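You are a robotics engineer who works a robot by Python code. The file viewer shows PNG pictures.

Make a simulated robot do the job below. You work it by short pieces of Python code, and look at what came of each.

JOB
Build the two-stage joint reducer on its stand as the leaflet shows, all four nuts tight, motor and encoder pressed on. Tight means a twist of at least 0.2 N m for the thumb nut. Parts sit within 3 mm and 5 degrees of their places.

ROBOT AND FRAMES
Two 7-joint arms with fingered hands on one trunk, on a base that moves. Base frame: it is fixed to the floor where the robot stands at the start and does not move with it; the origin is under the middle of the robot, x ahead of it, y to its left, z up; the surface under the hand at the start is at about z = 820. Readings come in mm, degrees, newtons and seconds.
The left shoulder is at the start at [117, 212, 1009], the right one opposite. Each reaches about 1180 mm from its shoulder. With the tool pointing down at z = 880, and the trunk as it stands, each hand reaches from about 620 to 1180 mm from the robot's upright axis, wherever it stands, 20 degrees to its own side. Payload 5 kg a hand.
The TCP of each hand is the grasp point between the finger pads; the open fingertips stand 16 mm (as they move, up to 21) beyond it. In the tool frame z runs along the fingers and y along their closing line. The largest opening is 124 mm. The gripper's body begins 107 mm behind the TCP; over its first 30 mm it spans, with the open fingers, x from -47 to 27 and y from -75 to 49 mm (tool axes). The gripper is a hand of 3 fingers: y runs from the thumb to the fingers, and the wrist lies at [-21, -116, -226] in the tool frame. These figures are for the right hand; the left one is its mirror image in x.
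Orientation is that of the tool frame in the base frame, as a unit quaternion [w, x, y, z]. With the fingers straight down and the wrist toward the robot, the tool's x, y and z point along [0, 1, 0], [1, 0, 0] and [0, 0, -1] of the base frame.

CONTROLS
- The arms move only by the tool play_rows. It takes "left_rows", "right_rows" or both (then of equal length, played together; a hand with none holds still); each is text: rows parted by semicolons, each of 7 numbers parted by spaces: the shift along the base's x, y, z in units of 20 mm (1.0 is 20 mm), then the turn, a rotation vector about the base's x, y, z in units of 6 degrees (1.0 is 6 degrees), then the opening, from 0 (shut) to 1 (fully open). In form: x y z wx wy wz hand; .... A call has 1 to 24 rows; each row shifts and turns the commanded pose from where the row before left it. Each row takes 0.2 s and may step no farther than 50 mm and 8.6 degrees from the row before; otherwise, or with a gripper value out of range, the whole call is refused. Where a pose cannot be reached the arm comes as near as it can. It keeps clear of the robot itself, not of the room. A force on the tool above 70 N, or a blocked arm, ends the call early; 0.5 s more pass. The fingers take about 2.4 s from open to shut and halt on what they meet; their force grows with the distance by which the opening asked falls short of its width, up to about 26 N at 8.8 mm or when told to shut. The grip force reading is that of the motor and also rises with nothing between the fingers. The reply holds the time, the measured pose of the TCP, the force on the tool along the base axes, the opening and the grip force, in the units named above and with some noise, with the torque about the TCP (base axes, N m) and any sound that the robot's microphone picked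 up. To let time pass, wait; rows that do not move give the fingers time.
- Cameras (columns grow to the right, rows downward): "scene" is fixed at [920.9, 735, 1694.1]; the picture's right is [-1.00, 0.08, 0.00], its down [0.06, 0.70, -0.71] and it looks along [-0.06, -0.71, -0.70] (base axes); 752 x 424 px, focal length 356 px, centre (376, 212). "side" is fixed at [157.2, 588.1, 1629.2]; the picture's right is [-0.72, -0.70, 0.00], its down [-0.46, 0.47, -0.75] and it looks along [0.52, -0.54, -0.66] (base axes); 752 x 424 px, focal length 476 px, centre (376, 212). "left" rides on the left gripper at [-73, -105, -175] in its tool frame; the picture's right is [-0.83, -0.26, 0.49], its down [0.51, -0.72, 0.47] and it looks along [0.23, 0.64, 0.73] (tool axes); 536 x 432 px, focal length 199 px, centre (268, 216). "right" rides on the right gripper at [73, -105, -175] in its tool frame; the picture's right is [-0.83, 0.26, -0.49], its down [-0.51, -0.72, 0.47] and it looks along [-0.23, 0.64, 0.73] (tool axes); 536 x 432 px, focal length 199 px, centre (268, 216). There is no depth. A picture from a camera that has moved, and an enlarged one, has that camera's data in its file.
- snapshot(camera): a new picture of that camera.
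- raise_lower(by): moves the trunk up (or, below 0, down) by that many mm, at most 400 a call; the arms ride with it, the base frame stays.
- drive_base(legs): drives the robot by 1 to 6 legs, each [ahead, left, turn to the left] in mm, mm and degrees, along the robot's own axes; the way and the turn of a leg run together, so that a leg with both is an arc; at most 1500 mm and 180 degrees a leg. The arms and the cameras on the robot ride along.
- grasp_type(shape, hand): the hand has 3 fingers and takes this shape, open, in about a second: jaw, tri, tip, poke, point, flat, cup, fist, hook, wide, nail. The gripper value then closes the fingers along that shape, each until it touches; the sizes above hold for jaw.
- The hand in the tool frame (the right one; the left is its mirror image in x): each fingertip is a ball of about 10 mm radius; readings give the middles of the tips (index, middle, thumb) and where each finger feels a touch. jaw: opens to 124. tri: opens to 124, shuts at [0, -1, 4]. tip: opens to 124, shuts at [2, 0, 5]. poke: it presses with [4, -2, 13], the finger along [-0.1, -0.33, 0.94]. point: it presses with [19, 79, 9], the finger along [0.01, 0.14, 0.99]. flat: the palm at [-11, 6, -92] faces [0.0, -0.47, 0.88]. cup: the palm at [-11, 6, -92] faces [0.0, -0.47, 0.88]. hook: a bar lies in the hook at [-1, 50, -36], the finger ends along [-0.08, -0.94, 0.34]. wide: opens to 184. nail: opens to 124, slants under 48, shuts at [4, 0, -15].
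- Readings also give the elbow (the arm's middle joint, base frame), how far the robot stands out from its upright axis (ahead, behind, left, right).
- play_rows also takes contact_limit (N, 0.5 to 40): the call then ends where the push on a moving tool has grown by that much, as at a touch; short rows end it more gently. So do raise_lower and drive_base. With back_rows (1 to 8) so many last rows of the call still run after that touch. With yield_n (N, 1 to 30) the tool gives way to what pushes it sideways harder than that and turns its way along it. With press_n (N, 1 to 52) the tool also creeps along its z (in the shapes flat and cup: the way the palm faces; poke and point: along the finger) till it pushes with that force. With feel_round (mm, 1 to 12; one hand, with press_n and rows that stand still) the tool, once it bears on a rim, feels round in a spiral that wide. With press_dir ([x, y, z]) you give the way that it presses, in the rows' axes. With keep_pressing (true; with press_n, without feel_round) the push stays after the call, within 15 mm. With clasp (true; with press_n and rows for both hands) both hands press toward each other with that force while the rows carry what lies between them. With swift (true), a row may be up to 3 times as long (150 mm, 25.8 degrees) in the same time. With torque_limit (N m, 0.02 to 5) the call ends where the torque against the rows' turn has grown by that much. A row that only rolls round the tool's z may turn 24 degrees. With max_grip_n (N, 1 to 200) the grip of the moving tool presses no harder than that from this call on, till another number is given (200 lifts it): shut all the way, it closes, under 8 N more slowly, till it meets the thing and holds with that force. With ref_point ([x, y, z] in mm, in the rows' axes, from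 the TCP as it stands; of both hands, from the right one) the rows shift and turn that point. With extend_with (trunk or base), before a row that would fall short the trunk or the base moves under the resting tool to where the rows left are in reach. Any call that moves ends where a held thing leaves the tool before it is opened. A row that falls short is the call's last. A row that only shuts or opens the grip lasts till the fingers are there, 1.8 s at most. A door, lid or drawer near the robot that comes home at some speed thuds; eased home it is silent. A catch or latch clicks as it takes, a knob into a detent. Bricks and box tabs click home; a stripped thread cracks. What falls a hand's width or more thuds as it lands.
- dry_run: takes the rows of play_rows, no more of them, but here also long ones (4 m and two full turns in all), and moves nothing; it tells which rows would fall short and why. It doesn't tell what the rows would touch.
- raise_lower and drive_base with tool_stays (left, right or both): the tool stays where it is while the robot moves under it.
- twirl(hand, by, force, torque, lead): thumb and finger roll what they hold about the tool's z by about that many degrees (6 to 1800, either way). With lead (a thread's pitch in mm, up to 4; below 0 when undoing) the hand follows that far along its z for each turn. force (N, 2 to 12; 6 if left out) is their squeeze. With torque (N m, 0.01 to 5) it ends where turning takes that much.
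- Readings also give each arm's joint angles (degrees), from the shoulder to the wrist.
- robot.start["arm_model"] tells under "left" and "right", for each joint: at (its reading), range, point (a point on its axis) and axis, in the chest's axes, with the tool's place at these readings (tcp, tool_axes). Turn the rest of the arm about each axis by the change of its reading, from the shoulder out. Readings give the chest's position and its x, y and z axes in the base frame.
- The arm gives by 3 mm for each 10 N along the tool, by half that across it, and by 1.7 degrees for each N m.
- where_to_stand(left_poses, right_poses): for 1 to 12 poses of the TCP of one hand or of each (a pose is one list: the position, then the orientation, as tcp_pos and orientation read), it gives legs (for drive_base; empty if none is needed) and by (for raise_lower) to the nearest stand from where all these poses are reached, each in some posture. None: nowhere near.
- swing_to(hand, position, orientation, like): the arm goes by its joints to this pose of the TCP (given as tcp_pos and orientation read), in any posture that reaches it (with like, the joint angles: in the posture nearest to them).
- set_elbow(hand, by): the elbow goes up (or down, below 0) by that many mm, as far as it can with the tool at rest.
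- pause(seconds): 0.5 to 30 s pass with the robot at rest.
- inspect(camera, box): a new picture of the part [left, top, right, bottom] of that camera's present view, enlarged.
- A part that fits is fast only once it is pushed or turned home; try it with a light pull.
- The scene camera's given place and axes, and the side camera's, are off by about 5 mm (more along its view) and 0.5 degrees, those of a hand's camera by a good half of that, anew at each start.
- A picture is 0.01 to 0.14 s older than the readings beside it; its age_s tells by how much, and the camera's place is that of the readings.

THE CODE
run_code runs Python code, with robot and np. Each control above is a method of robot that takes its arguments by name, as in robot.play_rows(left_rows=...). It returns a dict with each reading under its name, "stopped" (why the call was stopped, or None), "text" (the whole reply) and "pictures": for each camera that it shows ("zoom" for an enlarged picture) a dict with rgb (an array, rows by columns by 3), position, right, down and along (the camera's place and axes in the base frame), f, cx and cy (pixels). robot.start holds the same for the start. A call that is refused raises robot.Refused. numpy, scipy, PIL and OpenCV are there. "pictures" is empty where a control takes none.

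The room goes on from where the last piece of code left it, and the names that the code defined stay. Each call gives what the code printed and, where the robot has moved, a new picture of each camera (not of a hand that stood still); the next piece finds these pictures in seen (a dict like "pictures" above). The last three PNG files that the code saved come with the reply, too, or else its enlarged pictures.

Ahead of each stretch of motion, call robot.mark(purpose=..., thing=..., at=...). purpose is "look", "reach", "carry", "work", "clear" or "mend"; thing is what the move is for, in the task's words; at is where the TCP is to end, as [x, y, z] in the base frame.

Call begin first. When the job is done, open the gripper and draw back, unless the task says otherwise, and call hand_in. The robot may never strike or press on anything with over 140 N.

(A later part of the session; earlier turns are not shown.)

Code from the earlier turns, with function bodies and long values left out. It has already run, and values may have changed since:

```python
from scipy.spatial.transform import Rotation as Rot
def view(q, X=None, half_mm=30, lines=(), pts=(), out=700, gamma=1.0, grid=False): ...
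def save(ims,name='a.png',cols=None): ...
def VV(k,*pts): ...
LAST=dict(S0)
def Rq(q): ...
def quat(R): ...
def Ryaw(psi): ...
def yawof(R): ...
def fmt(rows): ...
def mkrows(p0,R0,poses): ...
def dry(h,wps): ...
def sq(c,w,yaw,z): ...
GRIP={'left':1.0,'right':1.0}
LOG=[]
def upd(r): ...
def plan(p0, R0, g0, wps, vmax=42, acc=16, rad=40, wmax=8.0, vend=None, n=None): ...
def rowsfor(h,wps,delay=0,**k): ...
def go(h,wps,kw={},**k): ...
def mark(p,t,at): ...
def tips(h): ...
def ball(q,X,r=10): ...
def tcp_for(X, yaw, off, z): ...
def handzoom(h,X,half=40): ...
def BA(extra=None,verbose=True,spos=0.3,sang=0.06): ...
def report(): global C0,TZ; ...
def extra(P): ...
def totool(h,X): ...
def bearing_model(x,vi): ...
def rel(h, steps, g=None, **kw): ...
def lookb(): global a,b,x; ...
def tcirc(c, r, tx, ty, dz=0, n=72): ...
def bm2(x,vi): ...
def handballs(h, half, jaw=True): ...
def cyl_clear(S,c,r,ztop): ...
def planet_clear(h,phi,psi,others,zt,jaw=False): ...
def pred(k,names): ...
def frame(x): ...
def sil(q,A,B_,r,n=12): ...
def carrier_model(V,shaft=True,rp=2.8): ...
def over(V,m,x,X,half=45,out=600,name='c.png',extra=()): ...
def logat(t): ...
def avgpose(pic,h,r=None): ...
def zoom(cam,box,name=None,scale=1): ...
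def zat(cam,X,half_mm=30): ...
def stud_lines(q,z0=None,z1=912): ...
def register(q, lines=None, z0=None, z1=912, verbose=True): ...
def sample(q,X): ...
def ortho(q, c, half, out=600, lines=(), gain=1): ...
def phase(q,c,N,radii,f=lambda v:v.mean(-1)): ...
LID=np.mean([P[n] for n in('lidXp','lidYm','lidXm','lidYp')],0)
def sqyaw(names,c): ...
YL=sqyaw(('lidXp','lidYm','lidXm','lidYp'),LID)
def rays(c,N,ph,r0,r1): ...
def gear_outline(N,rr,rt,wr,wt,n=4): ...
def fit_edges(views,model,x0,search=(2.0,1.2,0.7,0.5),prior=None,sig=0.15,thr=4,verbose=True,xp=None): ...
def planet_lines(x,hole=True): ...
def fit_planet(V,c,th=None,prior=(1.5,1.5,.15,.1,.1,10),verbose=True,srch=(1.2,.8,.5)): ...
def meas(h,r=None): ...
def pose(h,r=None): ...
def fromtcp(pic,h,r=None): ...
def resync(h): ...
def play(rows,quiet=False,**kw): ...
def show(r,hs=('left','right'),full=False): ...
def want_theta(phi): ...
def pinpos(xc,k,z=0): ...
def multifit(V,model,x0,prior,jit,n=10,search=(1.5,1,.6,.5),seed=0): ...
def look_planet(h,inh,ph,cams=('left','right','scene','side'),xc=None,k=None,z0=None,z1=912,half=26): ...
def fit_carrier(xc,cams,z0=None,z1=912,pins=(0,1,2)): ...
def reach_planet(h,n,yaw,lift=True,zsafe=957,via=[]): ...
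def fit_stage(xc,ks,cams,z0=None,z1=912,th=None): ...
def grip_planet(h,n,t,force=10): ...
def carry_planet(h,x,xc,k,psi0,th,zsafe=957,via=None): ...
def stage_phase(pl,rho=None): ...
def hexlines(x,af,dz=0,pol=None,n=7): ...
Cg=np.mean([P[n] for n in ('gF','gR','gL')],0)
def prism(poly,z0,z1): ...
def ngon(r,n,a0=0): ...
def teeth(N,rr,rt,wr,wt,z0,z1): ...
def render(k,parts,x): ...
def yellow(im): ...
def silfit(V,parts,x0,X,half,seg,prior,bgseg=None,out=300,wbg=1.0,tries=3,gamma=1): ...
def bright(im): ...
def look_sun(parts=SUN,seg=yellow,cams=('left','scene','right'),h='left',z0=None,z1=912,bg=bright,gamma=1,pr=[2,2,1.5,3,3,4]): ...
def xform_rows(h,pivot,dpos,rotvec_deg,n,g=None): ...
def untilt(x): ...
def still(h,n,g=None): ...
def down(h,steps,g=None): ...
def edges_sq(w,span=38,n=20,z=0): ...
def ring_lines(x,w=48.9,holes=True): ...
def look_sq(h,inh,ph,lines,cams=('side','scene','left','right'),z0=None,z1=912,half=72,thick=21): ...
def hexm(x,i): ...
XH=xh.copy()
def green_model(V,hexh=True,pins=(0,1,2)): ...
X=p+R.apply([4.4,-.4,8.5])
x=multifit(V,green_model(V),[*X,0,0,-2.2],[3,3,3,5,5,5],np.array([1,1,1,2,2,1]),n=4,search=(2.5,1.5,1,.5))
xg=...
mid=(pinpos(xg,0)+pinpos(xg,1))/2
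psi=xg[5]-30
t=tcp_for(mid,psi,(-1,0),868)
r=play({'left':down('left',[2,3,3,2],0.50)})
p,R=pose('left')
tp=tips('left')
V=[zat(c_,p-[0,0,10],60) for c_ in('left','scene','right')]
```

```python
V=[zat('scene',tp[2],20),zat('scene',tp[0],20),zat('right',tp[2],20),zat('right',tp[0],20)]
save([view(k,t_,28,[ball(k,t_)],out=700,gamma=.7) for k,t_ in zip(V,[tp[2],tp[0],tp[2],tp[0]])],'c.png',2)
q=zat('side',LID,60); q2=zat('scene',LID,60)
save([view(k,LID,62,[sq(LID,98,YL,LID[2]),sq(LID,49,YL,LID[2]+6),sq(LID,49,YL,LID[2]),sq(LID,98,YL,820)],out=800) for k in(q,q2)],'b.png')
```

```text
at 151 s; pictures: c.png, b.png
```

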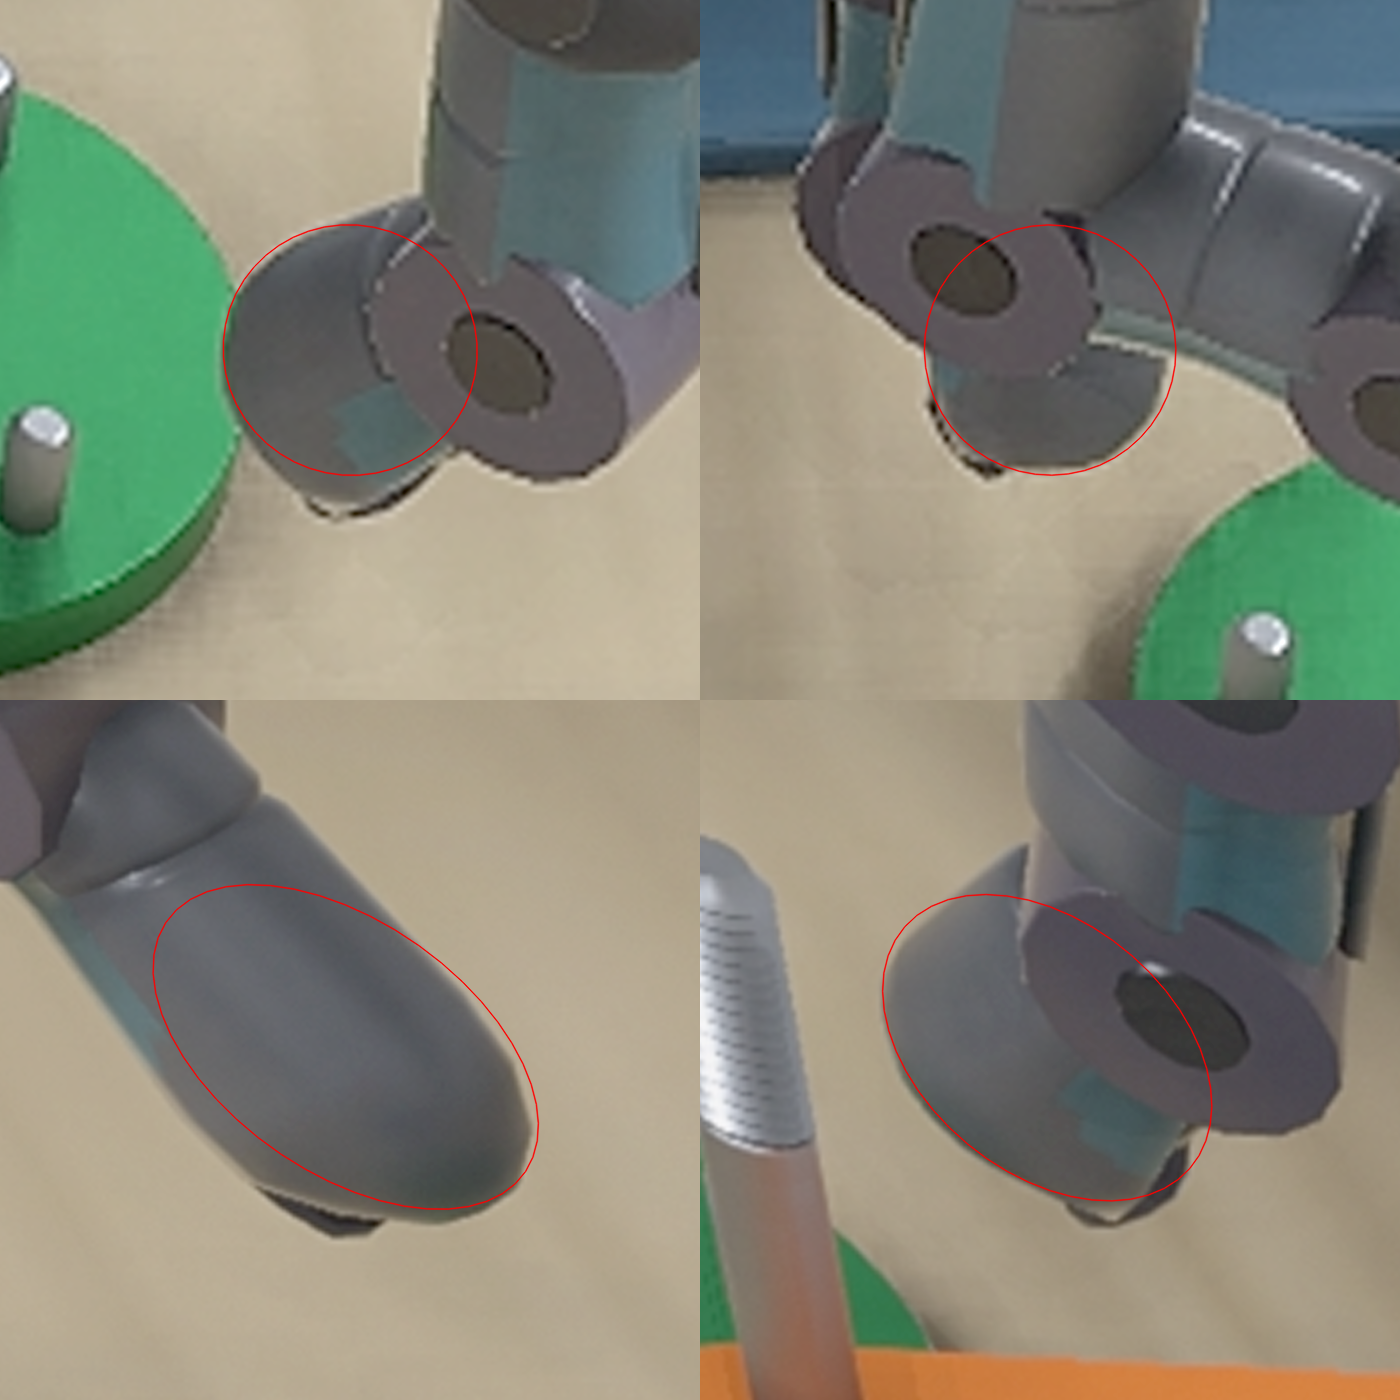

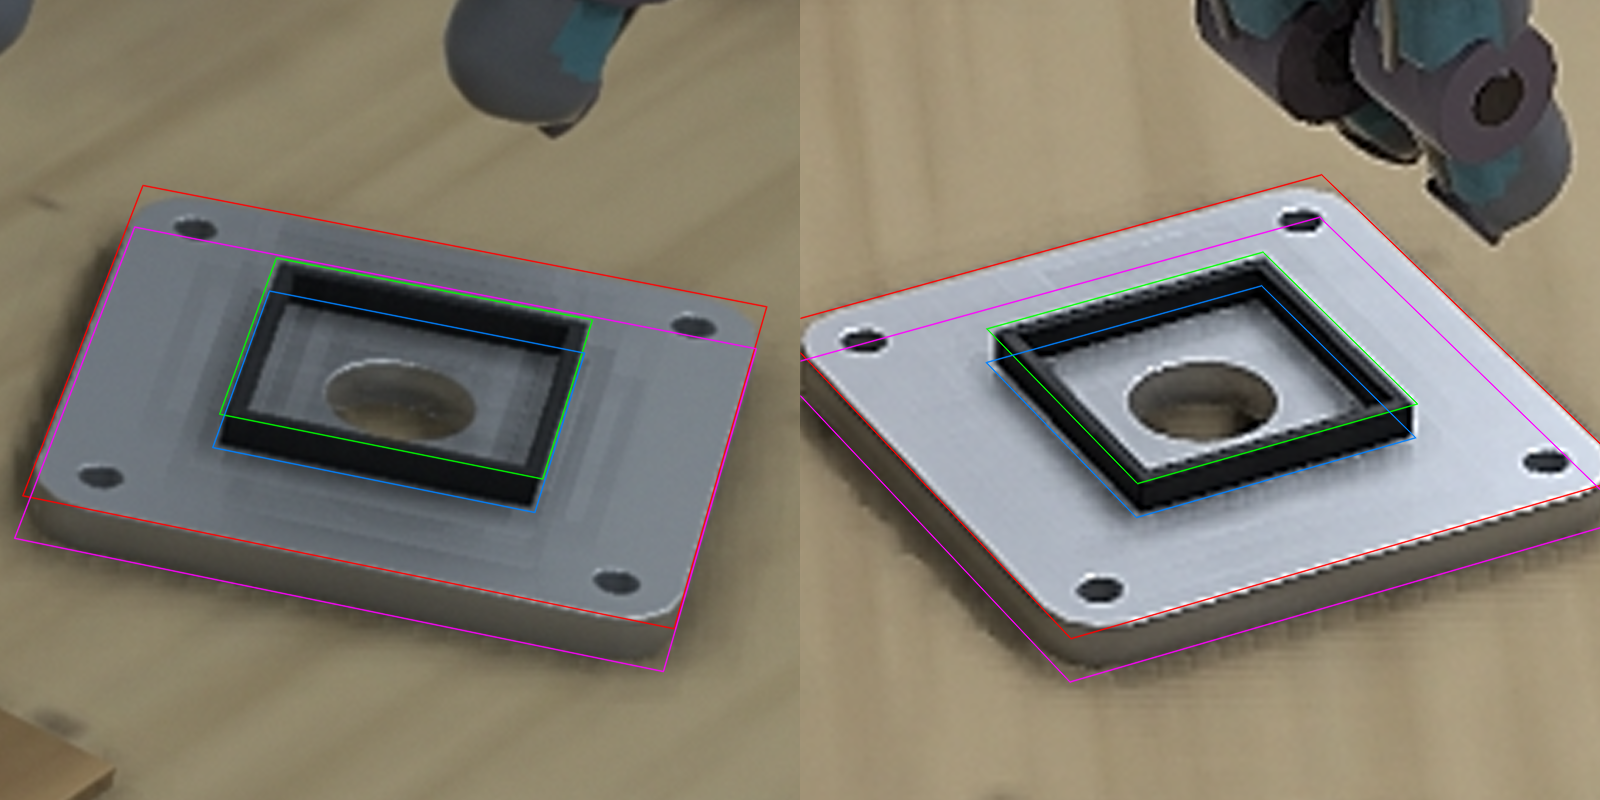

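```python
for L in LOG:
    for h in('left','right'):
        if L.get(h+'_touch') and L[h+'_finger_force']>3:
            T_=np.array(L[h+'_fingertips']); s=''
            for tt,c in zip(T_,L[h+'_touch']):
                if c is not None: v=np.array(c)-tt; s+=' | mid(%.1f,%.1f) c(%.1f,%.1f) d=%.1f'%(tt[1],tt[2],c[1],c[2],np.linalg.norm(v))
            print(L['time_s'],h[0],L[h+'_shape'],'w',L[h+'_grip_width'],'sep %.1f'%(T_[0,1]-T_[2,1]),'f',L[h+'_finger_force'],s)
```

```text
9.0 l jaw w 25.7 sep 43.1 f 14.0  | mid(21.3,5.8) c(15.5,5.8) d=6.1 | mid(21.4,3.3) c(14.9,4.6) d=8.5 | mid(-21.8,3.0) c(-14.7,4.0) d=7.2
13.6 l jaw w 25.4 sep 43.0 f 13.8  | mid(21.2,5.0) c(15.3,5.4) d=6.8 | mid(21.4,3.3) c(15.1,3.3) d=8.2 | mid(-21.8,3.0) c(-14.3,4.5) d=7.7
16.1 l jaw w 25.7 sep 43.3 f 14.2  | mid(21.0,5.0) c(14.5,5.2) d=7.2 | mid(20.6,4.3) c(15.0,3.7) d=7.1 | mid(-22.3,3.0) c(-14.0,4.5) d=8.4
17.9 l jaw w 23.7 sep 43.3 f 13.8  | mid(21.0,5.0) c(15.2,4.7) d=6.5 | mid(20.6,4.3) c(15.4,4.4) d=7.1 | mid(-22.3,3.6) c(-16.8,8.1) d=7.4
26.8 r jaw w 56.1 sep 74.9 f 13.5  | mid(37.4,4.7) c(30.3,4.8) d=7.6 | mid(38.8,5.3) c(32.3,5.0) d=7.1 | mid(-37.5,3.9) c(-30.0,3.9) d=7.5
28.7 r jaw w 54.5 sep 74.7 f 14.6  | mid(37.2,5.1) c(29.2,4.1) d=8.2 | mid(38.8,5.3) c(32.1,4.7) d=7.0 | mid(-37.5,3.9) c(-29.6,4.1) d=7.9
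29.2 r jaw w 54.5 sep 74.7 f 14.3  | mid(37.2,5.1) c(30.7,4.8) d=6.7 | mid(38.8,5.3) c(32.0,4.6) d=7.2 | mid(-37.5,3.9) c(-30.0,3.6) d=7.5
31.9 r jaw w 54.4 sep 75.7 f 14.4  | mid(36.2,5.2) c(29.7,4.7) d=6.9 | mid(37.8,4.9) c(31.5,5.2) d=6.9 | mid(-39.5,4.0) c(-31.2,4.4) d=8.3
34.5 r jaw w 54.3 sep 75.7 f 13.7  | mid(36.2,5.2) c(28.8,4.9) d=8.1 | mid(37.8,4.9) c(31.4,5.4) d=6.8 | mid(-39.5,4.0) c(-30.9,4.2) d=8.6
57.4 l tip w 21.2 sep 42.2 f 9.7  | mid(19.2,4.9) c(12.3,6.3) d=7.1 | mid(-23.0,3.5) c(-13.9,6.2) d=9.5
60.4 l tip w 21.5 sep 40.8 f 9.7  | mid(18.7,5.2) c(11.6,6.3) d=7.2 | mid(-22.1,3.8) c(-13.6,6.3) d=8.9
63.1 l tip w 21.5 sep 40.0 f 10.2  | mid(17.9,4.7) c(12.2,5.9) d=5.9 | mid(-22.1,3.8) c(-13.8,7.3) d=9.0
70.2 l tip w 24.7 sep 41.7 f 10.2  | mid(19.9,5.3) c(13.0,5.2) d=6.9 | mid(-21.8,3.0) c(-14.2,5.4) d=8.4
74.1 l tip w 22.5 sep 39.2 f 10.2  | mid(19.2,4.8) c(11.9,5.3) d=7.3 | mid(-20.0,3.5) c(-13.1,7.0) d=7.8
76.5 l tip w 22.0 sep 39.2 f 9.7  | mid(19.2,4.8) c(12.3,6.4) d=7.1 | mid(-20.0,3.5) c(-14.7,6.7) d=6.3
84.5 l tip w 28.8 sep 42.0 f 9.9  | mid(20.6,3.4) c(13.1,4.7) d=7.6 | mid(-21.4,3.0) c(-13.1,5.2) d=8.7
88.7 l tip w 27.7 sep 40.1 f 9.7  | mid(20.6,3.4) c(14.5,5.2) d=6.4 | mid(-19.5,2.9) c(-12.1,5.8) d=7.9
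91.1 l tip w 27.7 sep 40.1 f 10.0  | mid(20.6,3.4) c(14.0,4.8) d=6.8 | mid(-19.5,2.9) c(-12.1,5.3) d=7.8
98.6 l tip w 6.3 sep 28.0 f 9.4  | mid(11.7,4.8) c(3.8,6.0) d=8.1 | mid(-16.3,3.0) c(-9.2,5.2) d=8.2
101.6 l tip w 6.3 sep 28.0 f 10.1  | mid(11.7,4.8) c(3.8,5.9) d=8.0 | mid(-16.3,3.0) c(-9.4,6.3) d=7.9
110.0 r jaw w 97.4 sep 112.7 f 17.8  | mid(56.8,5.6) c(49.7,6.3) d=7.2 | mid(57.0,5.3) c(50.6,5.0) d=6.4 | mid(-55.9,4.5) c(-48.1,5.0) d=7.8
115.8 r jaw w 97.4 sep 113.1 f 17.8  | mid(57.5,6.3) c(49.5,6.2) d=8.1 | mid(56.5,5.7) c(50.2,4.7) d=6.4 | mid(-55.6,4.2) c(-48.1,3.2) d=7.6
116.2 r jaw w 97.4 sep 113.1 f 17.9  | mid(57.5,6.3) c(49.9,6.1) d=7.6 | mid(56.5,5.7) c(49.9,4.9) d=6.6 | mid(-55.6,4.2) c(-48.2,4.1) d=7.4
120.6 r jaw w 97.3 sep 113.2 f 18.0  | mid(57.5,6.3) c(50.2,6.4) d=7.3 | mid(56.5,5.7) c(49.4,4.9) d=7.1 | mid(-55.7,3.6) c(-47.6,4.7) d=8.2
128.3 r jaw w 96.7 sep 112.5 f 18.2  | mid(57.5,6.3) c(49.5,5.7) d=8.1 | mid(58.7,5.4) c(49.9,5.0) d=8.8 | mid(-55.0,3.4) c(-48.0,3.7) d=7.0
145.2 l jaw w 55.2 sep 75.1 f 5.5  | mid(37.1,4.8) c(32.2,10.6) d=8.1 | mid(38.0,5.8) c(30.7,9.7) d=8.4 | mid(-38.0,3.4) c(-31.2,8.9) d=8.8
at 151 s; pictures: none, as the robot has not moved
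```

```python
p,R=pose('left'); t=tcp_for(mid,psi,(-1.5,-0.8),845); d=t-p
r=rel('left',[(d[0]/2,d[1]/2,d[2]*.35,0,0.44),(d[0]/2,d[1]/2,d[2]*.35,0,0.40),(0,0,d[2]*.3,0,0.40)],quiet=True); print(r['left_fingertips'],r['left_grip_width'])
r=play({'left':down('left',[2,2,2]+[1]*12)},contact_limit=2.0); print(r['left_fingertips'])
p,R=pose('left'); tp=tips('left'); X=mid+[0,0,6]
V=[zat(c_,X,50) for c_ in('left','scene','right')]
save([view(k,X,48,[ball(k,tp[0]),ball(k,tp[2])],out=600,gamma=.8) for k in V],'c.png')
print([totool('left',pinpos(xg,k,11)) for k in(0,1)])
```

```text
[[-3.1, 33.7, -11.8], [12.8, -5.0, -56.6], [-2.7, -35.9, -13.0]] 51.3
t=155.6 stopped=None
 left pos [703.9  24.2 827.8] (est [703.06  23.84 827.21]) yaw -35.2 tilt(-0.0,-0.2) F [-0.6, -0.8, 0.4] T [0.01, 0.0, -0.03] w 49.4 gf 0.0
[[-3.5, 35.3, -14.2], [12.8, -5.0, -56.6], [-1.6, -35.6, -15.2]]
[array([ -2.06,  18.22, -11.95]), array([ -2.01, -20.74, -12.35])]
at 156 s; pictures: scene, left, side, c.png
```

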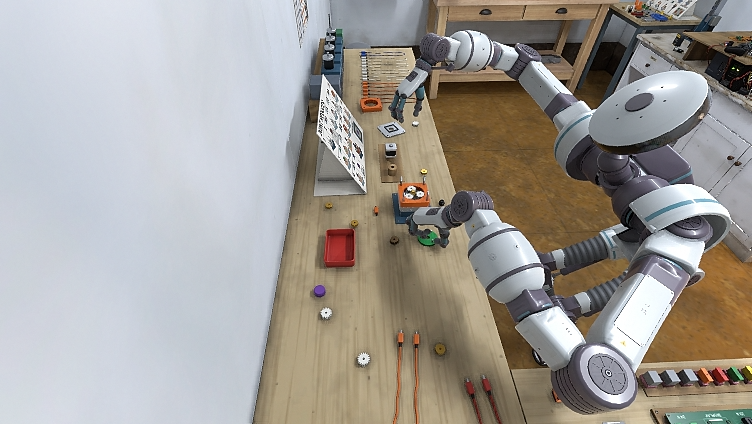

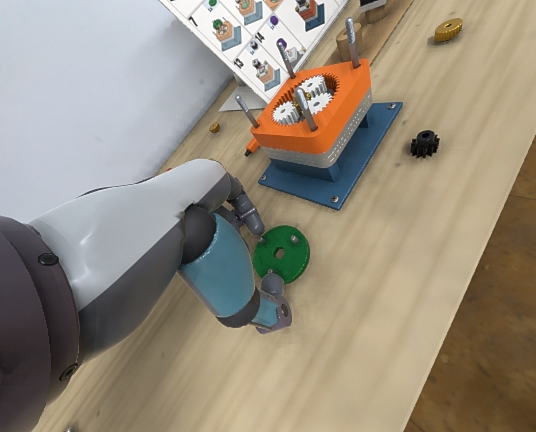

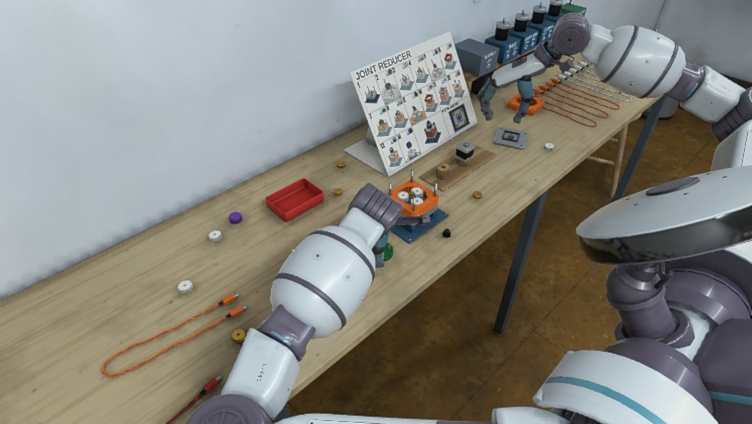

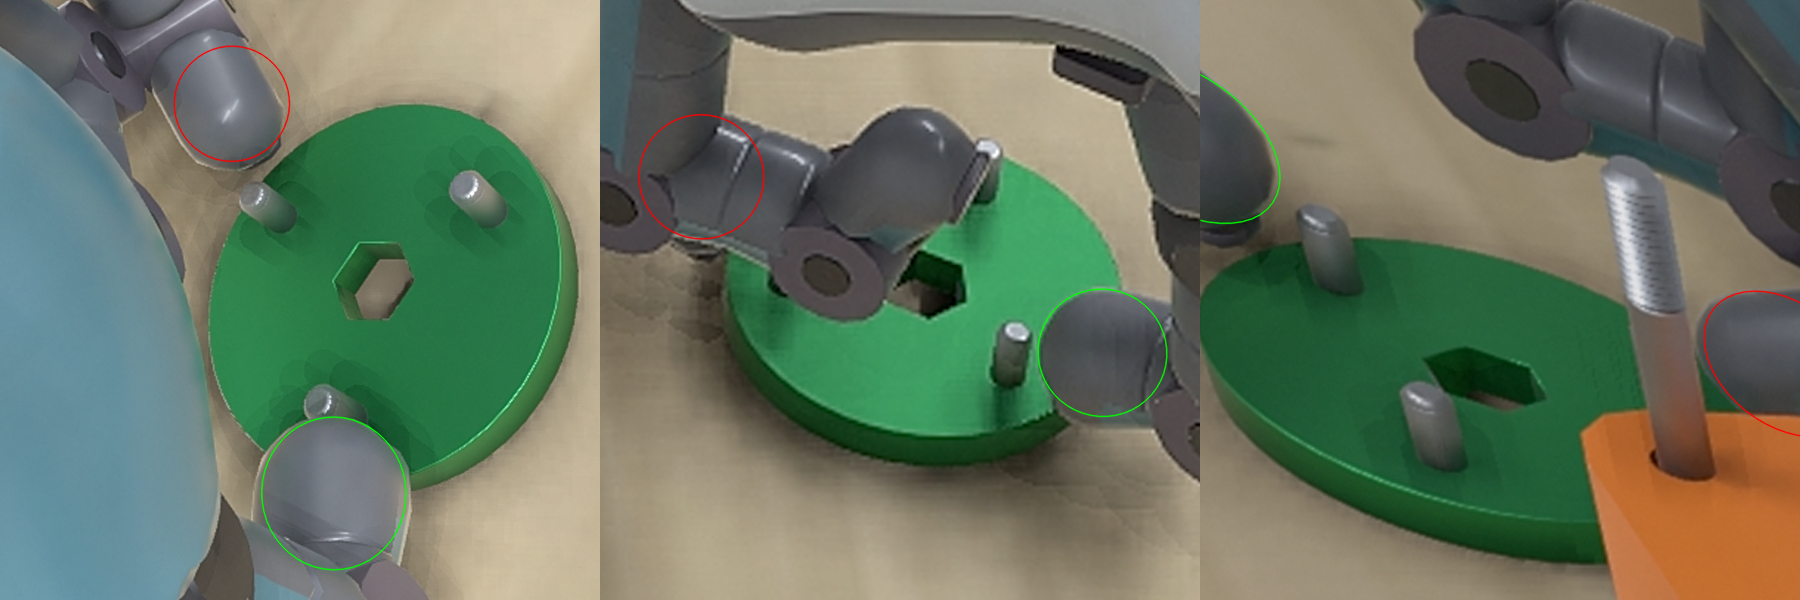

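```python
r=play({'left':[[-0.3/20,0.3/20,-0.8/20,0,0,0,GRIP['left']]]*2+down('left',[0.8]*6)},contact_limit=2.0); print(r['left_fingertips'])
p,R=pose('left'); tp=tips('left'); X=mid+[0,0,6]
V=[zat(c_,X,50) for c_ in('left','scene','right')]
save([view(k,X,48,out=600,gamma=.8) for k in V],'c.png')
```

```text
t=157.1 stopped=stopped in row 5 (left hand): the force on the tool changed by as much as was asked; the commanded pose now lies on the row's line, as far along as the tool got
 left pos [702.6  24.  825.3] (est [702.6  24.  825.3]) yaw -35.2 tilt(-0.0,-0.2) F [0.6, 0.4, 1.3] T [-0.04, -0.01, 0.01] w 49.6 gf 0.1
  left_touch: [[-8.3, 30.3, -1.8], None, None]
  stopped in row 5 (left hand): the force on the tool changed by as much as was asked; the commanded pose now lies on the row's line, as far along as the tool got
[[-2.1, 33.6, -12.5], [12.8, -5.0, -56.6], [-1.6, -35.6, -15.2]]
at 157 s; pictures: scene, side, c.png
```

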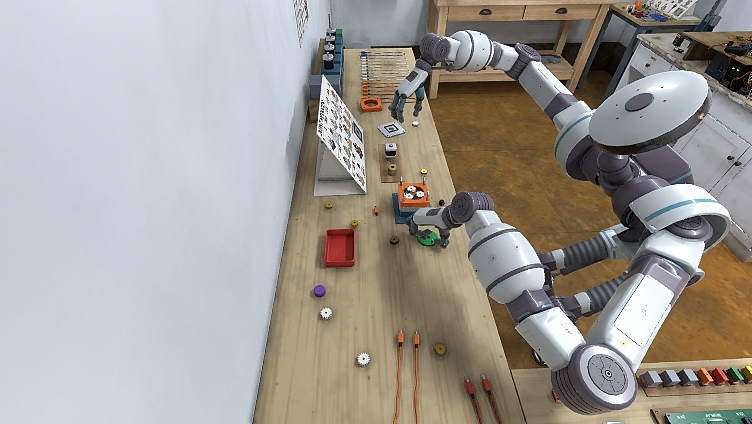

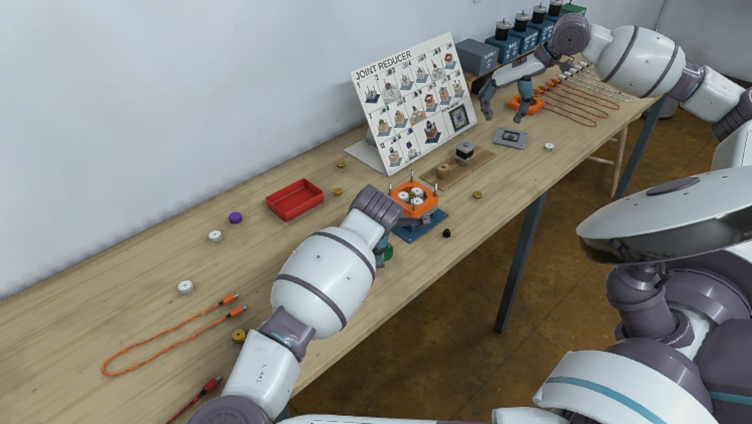

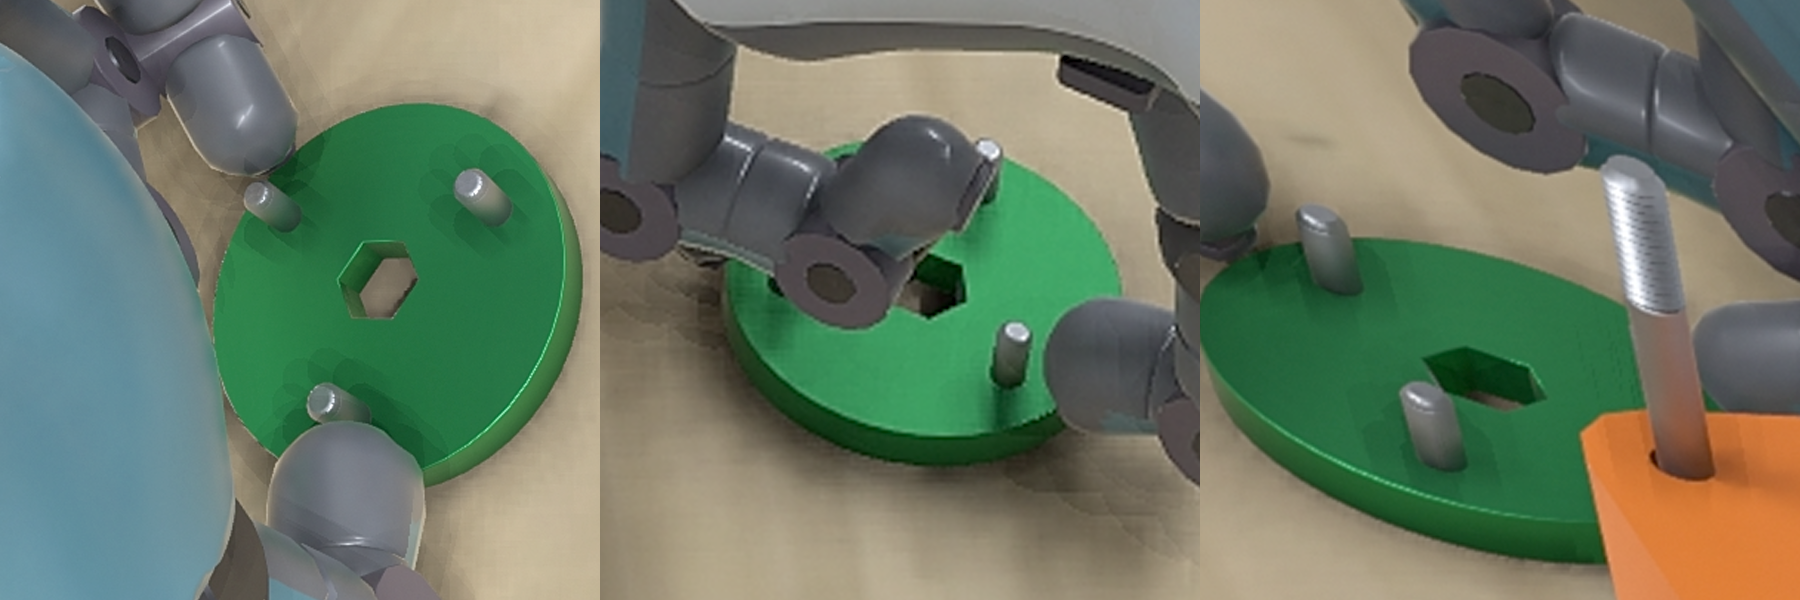

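```python
resync('left')
p,R=pose('left')
r=go('left',[(p+[0,0,36],-36,0.55)],vmax=16,acc=8,rad=5)
r=upd(robot.grasp_type(shape='jaw',hand='left')); GRIP['left']=1.0
V=[zat(c_,[*Cg[:2],828],50) for c_ in('left','scene')]
xg=multifit(V,green_model(V),xg,[3,3,.3,.3,.3,5],np.array([1,1,0,0,0,2]),n=4,search=(2.5,1.5,1,.5))
def Rpitch(psi,a):
    # thumb side raised by a degrees
    R=Ryaw(psi); ax=R.apply([1,0,0]); 
    for s in(1,-1):
        Q=Rot.from_rotvec(ax*np.radians(a)*s)*R
        if Q.apply([0,-1,0])[2]*np.sign(a)>0: return Q
psi=xg[5]+120-180+4   # pin 1.6 mm to the index side of the disc centre
Rg=Rpitch(psi,5.3)
cen=np.array([*xg[:2],828.2])
print('pin in hand',Rg.inv().apply(pinpos(xg,1,10)-cen))
t=cen-Ryaw(psi).apply([2.2,-2.0,0]); t[2]=820+16+3.3+2.5
print(psi,t)
mark('mend','green carrier',t)
r=go('left',[([t[0],t[1]+3,862],Rot.from_rotvec(0.6*(Rg*pose('left')[1].inv()).as_rotvec())*pose('left')[1],0.62),([t[0],t[1],856],Rg,0.56),(t,Rg,0.55)],vmax=25,acc=8,rad=4,vend=3)
r=play({'left':down('left',[0.8]*7)},contact_limit=2.0); print(r['left_fingertips'],tips('left'))
V=[zat(c_,cen,50) for c_ in('left','scene')]
x=fit_edges(V[:1],green_model(V[:1]),xg,prior=[2,2,.1,.1,.1,1]); print(totool('left',x[:3]),totool('left',pinpos(x,1,10)))
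over(V,green_model(V),x,cen,55,out=700)
```

```text
t=158.4 stopped=None
 left pos [700.8  23.4 860.8] (est [701.97  23.79 861.12]) yaw -35.7 tilt(-0.0,-0.2) F [0.5, -0.9, -0.3] T [0.02, 0.02, -0.01] w 66.4 gf 0.1
fit [694.55  13.75 827.11  -0.61  -0.18  -4.03] inliers 320
pin in hand [  1.46 -23.19  -6.76]
-60.02661243609592 [693.64  10.92 841.8 ]
t=161.7 stopped=None
 left pos [692.2  11.8 842.6] (est [693.14  11.23 842.08]) yaw -60.1 tilt(-2.6,4.8) F [0.1, 0.4, 0.0] T [0.01, -0.03, -0.03] w 67.6 gf 0.1
t=163.4 stopped=stopped in row 6 (left hand): the force on the tool changed by as much as was asked; the commanded pose now lies on the row's line, as far along as the tool got
 left pos [693.8  11.3 840.4] (est [693.8  11.3 840.4]) yaw -59.9 tilt(-2.6,4.6) F [0.6, 0.0, 1.0] T [-0.03, 0.0, 0.01] w 68.1 gf 0.1
  left_touch: [[-13.4, 47.8, 16.1], None, None]
  stopped in row 6 (left hand): the force on the tool changed by as much as was asked; the commanded pose now lies on the row's line, as far along as the tool got
[[-8.3, 44.7, 5.2], [15.5, 43.5, 4.6], [0.2, -44.8, 3.8]] [[708.67 -30.96 831.07]
 [728.7  -18.06 831.83]
 [671.46  50.32 840.76]]
edge fit [695.4   14.31 827.04  -0.43  -0.26  -5.03] n 167 inliers 121
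[ 2.87 -0.56 13.47] [  4.79 -23.8    5.57]
at 163 s; pictures: scene, left, side, c.png
```

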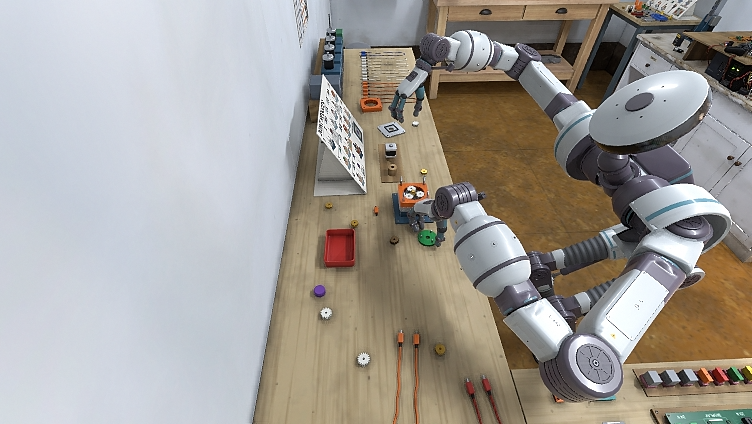

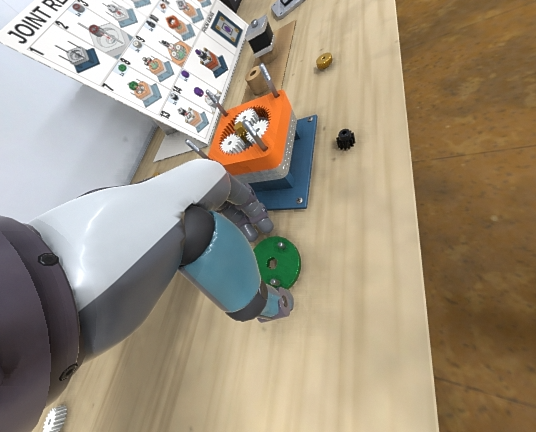

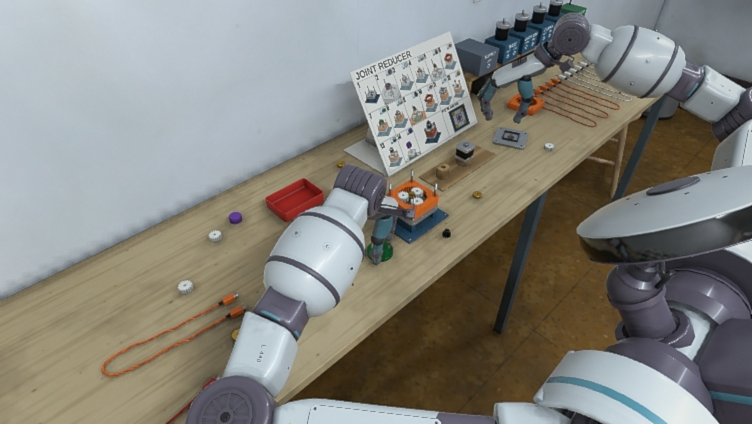

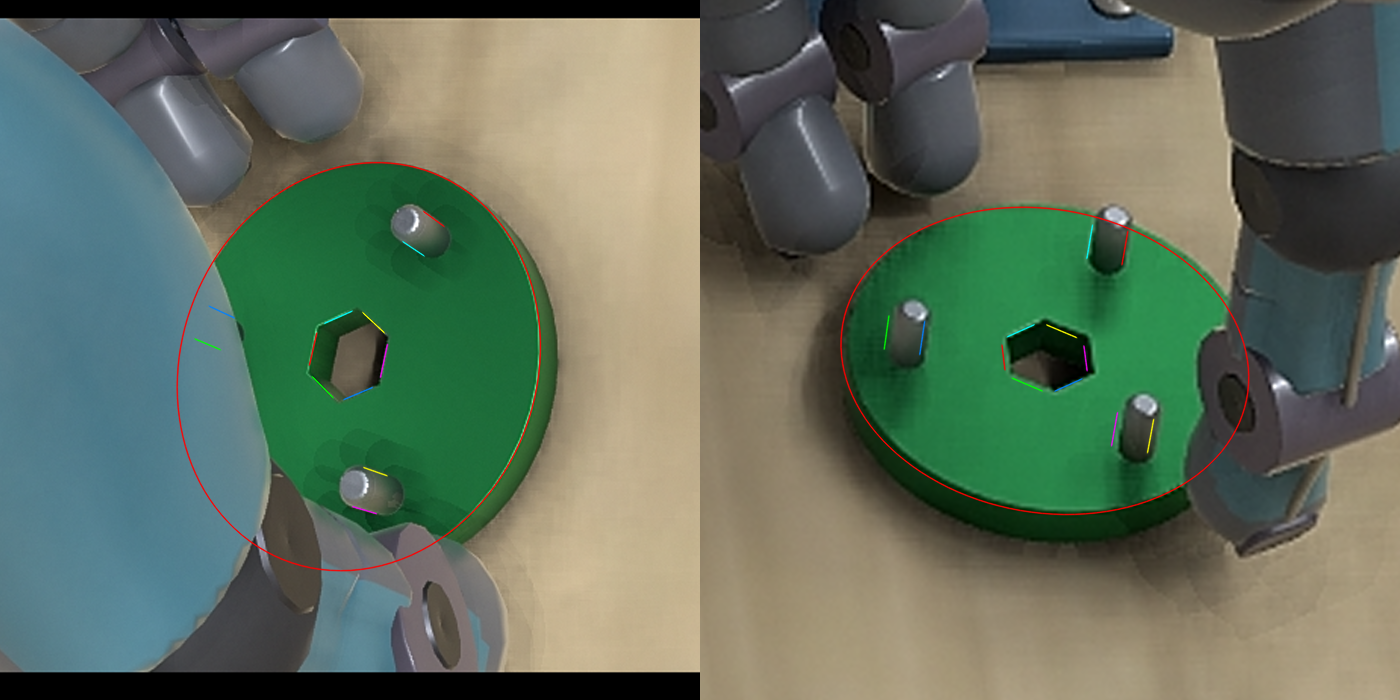

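```python
resync('left'); p,R=pose('left'); ax=Ryaw(-62).apply([1,0,0]); tp=tips('left')
sgn=np.sign(Rot.from_rotvec(ax*0.01).apply(tp[2]-tp[0])[2]-(tp[2]-tp[0])[2])
rv=-sgn*ax*1.3+np.array([0,0,-5.0])
Q=Rot.from_rotvec(np.radians(rv)); ft=(tp[0]+tp[1])/2
dz=(ft-cen)[2]-Q.apply(ft-cen)[2]
r=play({'left':xform_rows('left',cen,1.3*ax+[0,0,dz+0.5],rv,2)},quiet=True)
print(totool('left',pinpos(xg,1,11)),totool('left',cen))
r=play({'left':still('left',1,0.47)+still('left',5,0.0)},press_n=4,max_grip_n=6); print(r['left_fingertips'],tips('left'))
V=[zat(c_,cen,50) for c_ in('left','scene')]
x=multifit(V,green_model(V),[*xg[:2],828,0,0,xg[5]],[3,3,.5,1,1,5],np.array([1,1,0,0,0,2]),n=4); print(totool('left',x[:3]),totool('left',pinpos(x,1,11)))
over(V,green_model(V),x,cen,55,out=700)
```

```text
[ -0.47 -23.52   3.26] [-0.02 -0.37 11.52]
t=166.4 stopped=None
 left pos [695.   12.1 838.9] (est [695.02  12.48 838.9 ]) yaw -65.0 tilt(-1.4,3.8) F [0.5, -1.0, 2.7] T [-0.11, -0.11, 0.0] w 50.3 gf 5.8
  left_mean force: [0.42, -0.66, 3.89]
  left_touch: [[-7.0, 30.4, 8.9], [13.8, 28.0, 9.3], [1.6, -26.7, 4.9]]
[[-8.9, 35.0, 5.3], [16.5, 34.3, 5.0], [-0.4, -36.3, 3.0]] [[701.58 -22.58 831.11]
 [724.31 -11.23 831.57]
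 [679.27  45.32 838.46]]
fit [694.77  15.89 829.     0.56  -1.26  -4.2 ] inliers 279
[ 1.18 -2.5  10.11] [  0.91 -25.48   0.16]
at 166 s; pictures: scene, left, side, c.png
```

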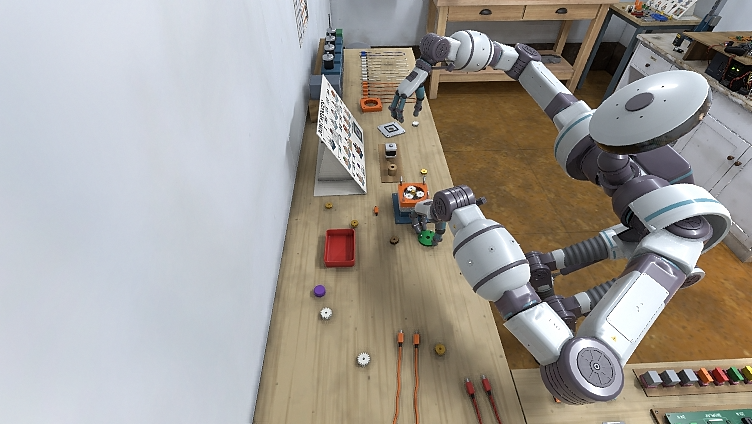

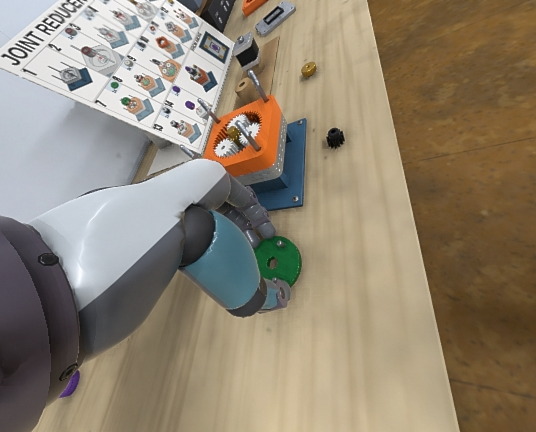

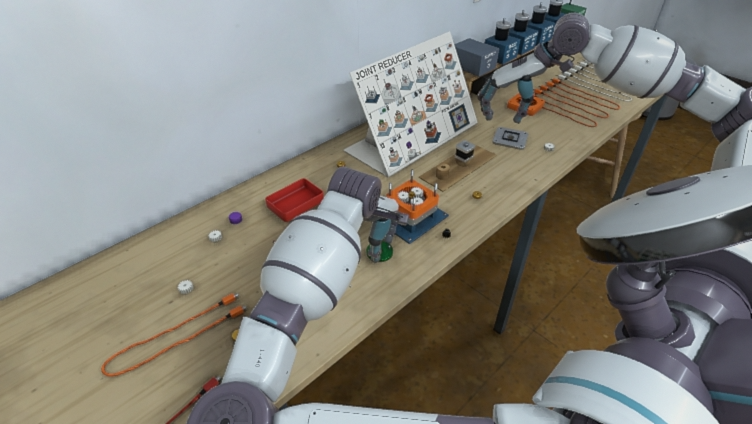

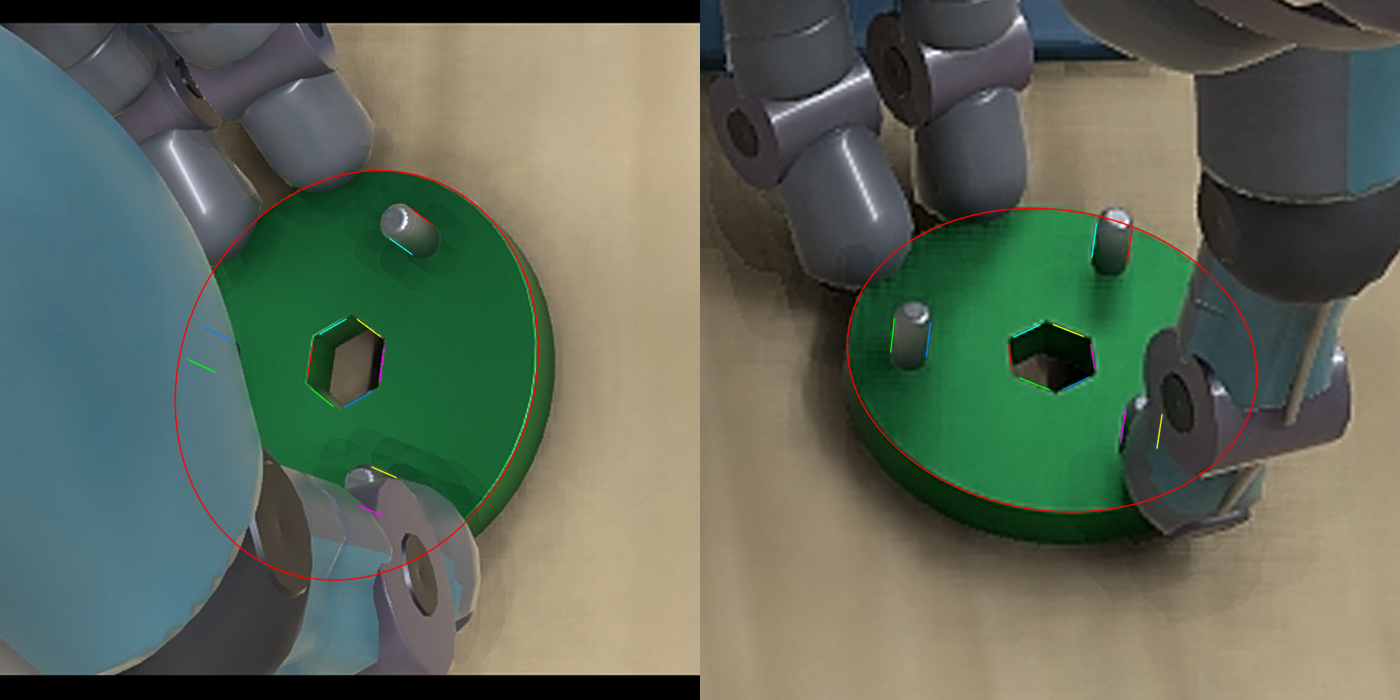

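```python
mark('carry','green carrier',[XH[0],XH[1]-2,910])
xg=x.copy()
r=rel('left',[(0,0,2),(0,0,3),(0,0,3),(0,0,2)]); print(r['left_fingertips'])
p,R=meas('left'); X=p+R.apply([1.2,-2.5,10.5])
V=[zat(c_,X,50) for c_ in('left','scene')]
x=multifit(V,green_model(V),[*X,0,0,xg[5]],[3,3,4,8,8,5],np.array([1,1,2,3,3,1]),n=6,search=(2.5,1.5,1,.5)); print(totool('left',x[:3]))
over(V,green_model(V),x,x[:3],55,out=700)
```

```text
t=167.5 stopped=None
 left pos [695.6  11.8 848. ] (est [695.22  12.24 848.59]) yaw -65.1 tilt(-1.4,3.6) F [-0.4, 0.5, -1.1] T [0.0, -0.01, 0.0] w 48.0 gf 5.8
  left_touch: [[-2.6, 31.9, 14.4], [10.6, 31.4, 15.9], [0.0, -26.7, 6.6]]
[[-8.6, 30.5, 3.4], [16.5, 34.3, 5.0], [-0.3, -32.6, 2.0]]
fit [695.52  15.05 836.47  -0.13  -6.52  -3.82] inliers 243
[ 1.4  -1.59 12.25]
at 168 s; pictures: scene, left, side, c.png
```

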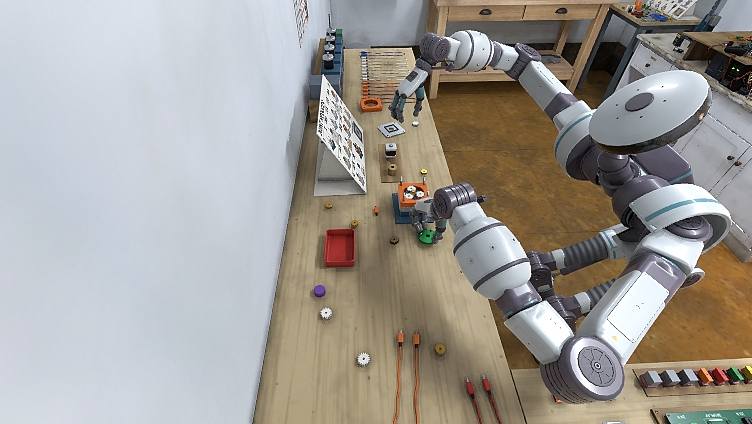

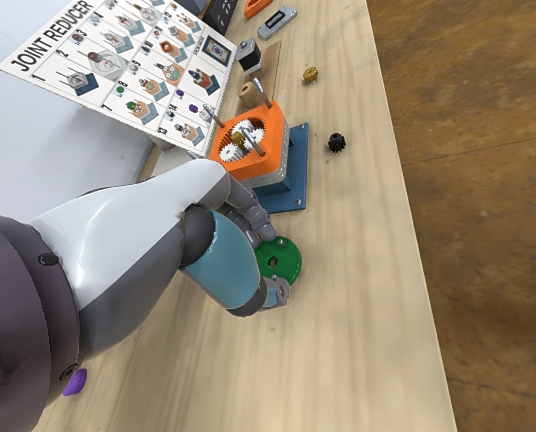

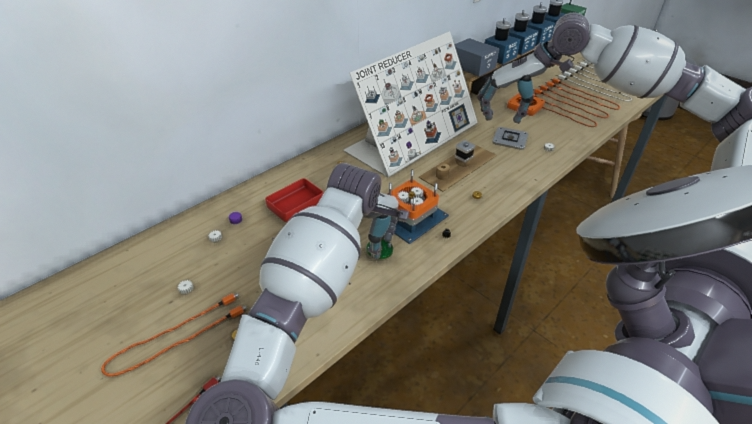

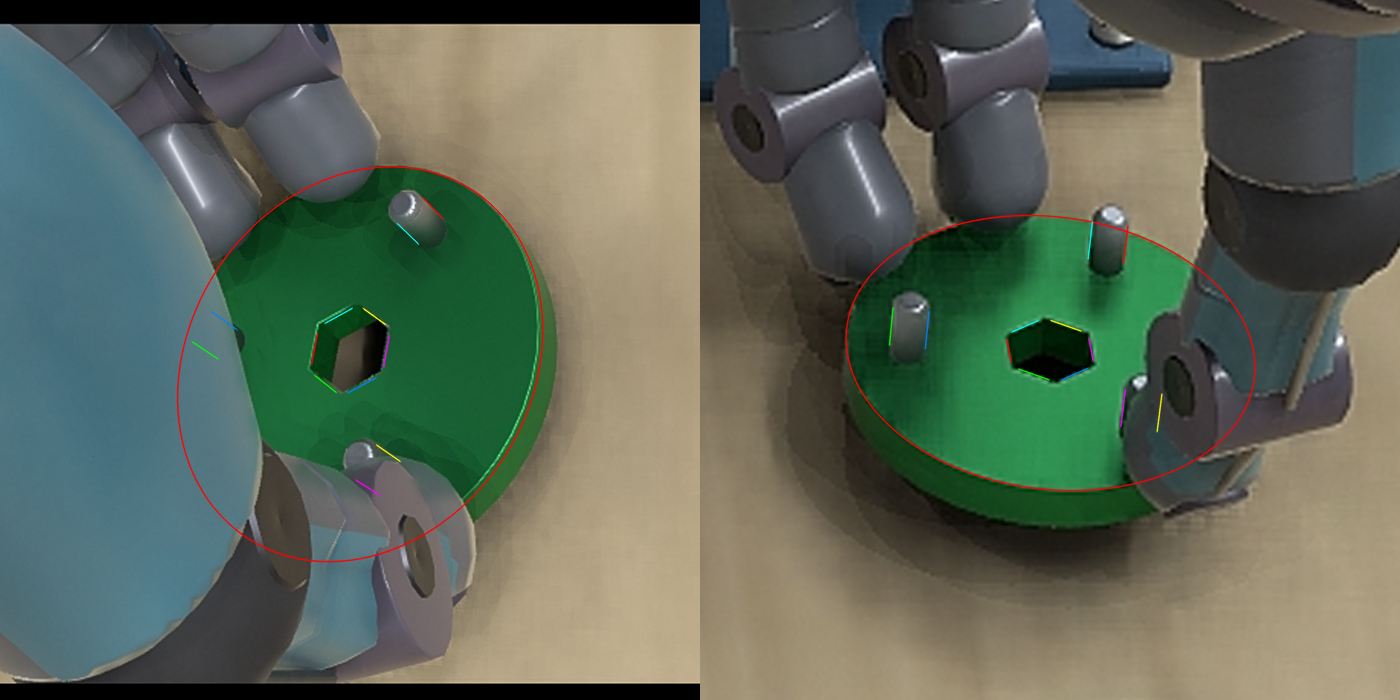

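```python
def rel_pose(h,x):
    p,R=meas(h); return R.inv().apply(x[:3]-p),R.inv()*frame(x)
def pred_x(h,ip,iR):
    p,R=meas(h); W=R*iR; z=W.apply([0,0,1]); x=np.array([*(p+R.apply(ip)),np.degrees(np.arcsin(z[0])),np.degrees(np.arcsin(z[1])),0.])
    e=(frame(x).inv()*W).apply([1,0,0]); x[5]=np.degrees(np.arctan2(e[1],e[0])); return x
ip,iR=rel_pose('left',x)
r=play({'left':xform_rows('left',x[:3],[0,0,12],untilt(x),5)+still('left',2)}); print(r['left_fingertips'])
x0=pred_x('left',ip,iR); V=[zat(c_,x0[:3],50) for c_ in('left','scene')]
x=multifit(V,green_model(V),x0,[3,3,4,8,8,5],np.array([1,1,1,2,2,1]),n=5,search=(2.5,1.5,1,.5)); print('expected',x0,rel_pose('left',x)[0],ip)
over(V,green_model(V),x,x[:3],55,out=700)
```

```text
t=169.0 stopped=None
 left pos [695.7  13.7 859.1] (est [695.41  13.66 860.22]) yaw -65.1 tilt(-1.9,-2.8) F [-0.5, -0.6, 0.0] T [0.02, 0.01, -0.01] w 48.0 gf 5.8
  left_mean force: [-0.06, -0.15, -0.53]
  left_touch: [[-3.1, 32.0, 14.3], [10.1, 31.1, 16.4], [-0.4, -26.3, 6.3]]
[[-8.6, 30.5, 3.4], [16.5, 34.3, 5.0], [-0.3, -32.6, 2.0]]
fit [695.19  14.19 847.61   1.18  -0.43  -4.1 ] inliers 258
expected [695.51  15.66 847.29   0.36  -0.19  -3.75] [ 0.32 -1.   11.47] [ 1.24 -2.21 11.7 ]
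at 169 s; pictures: scene, left, side, c.png
```

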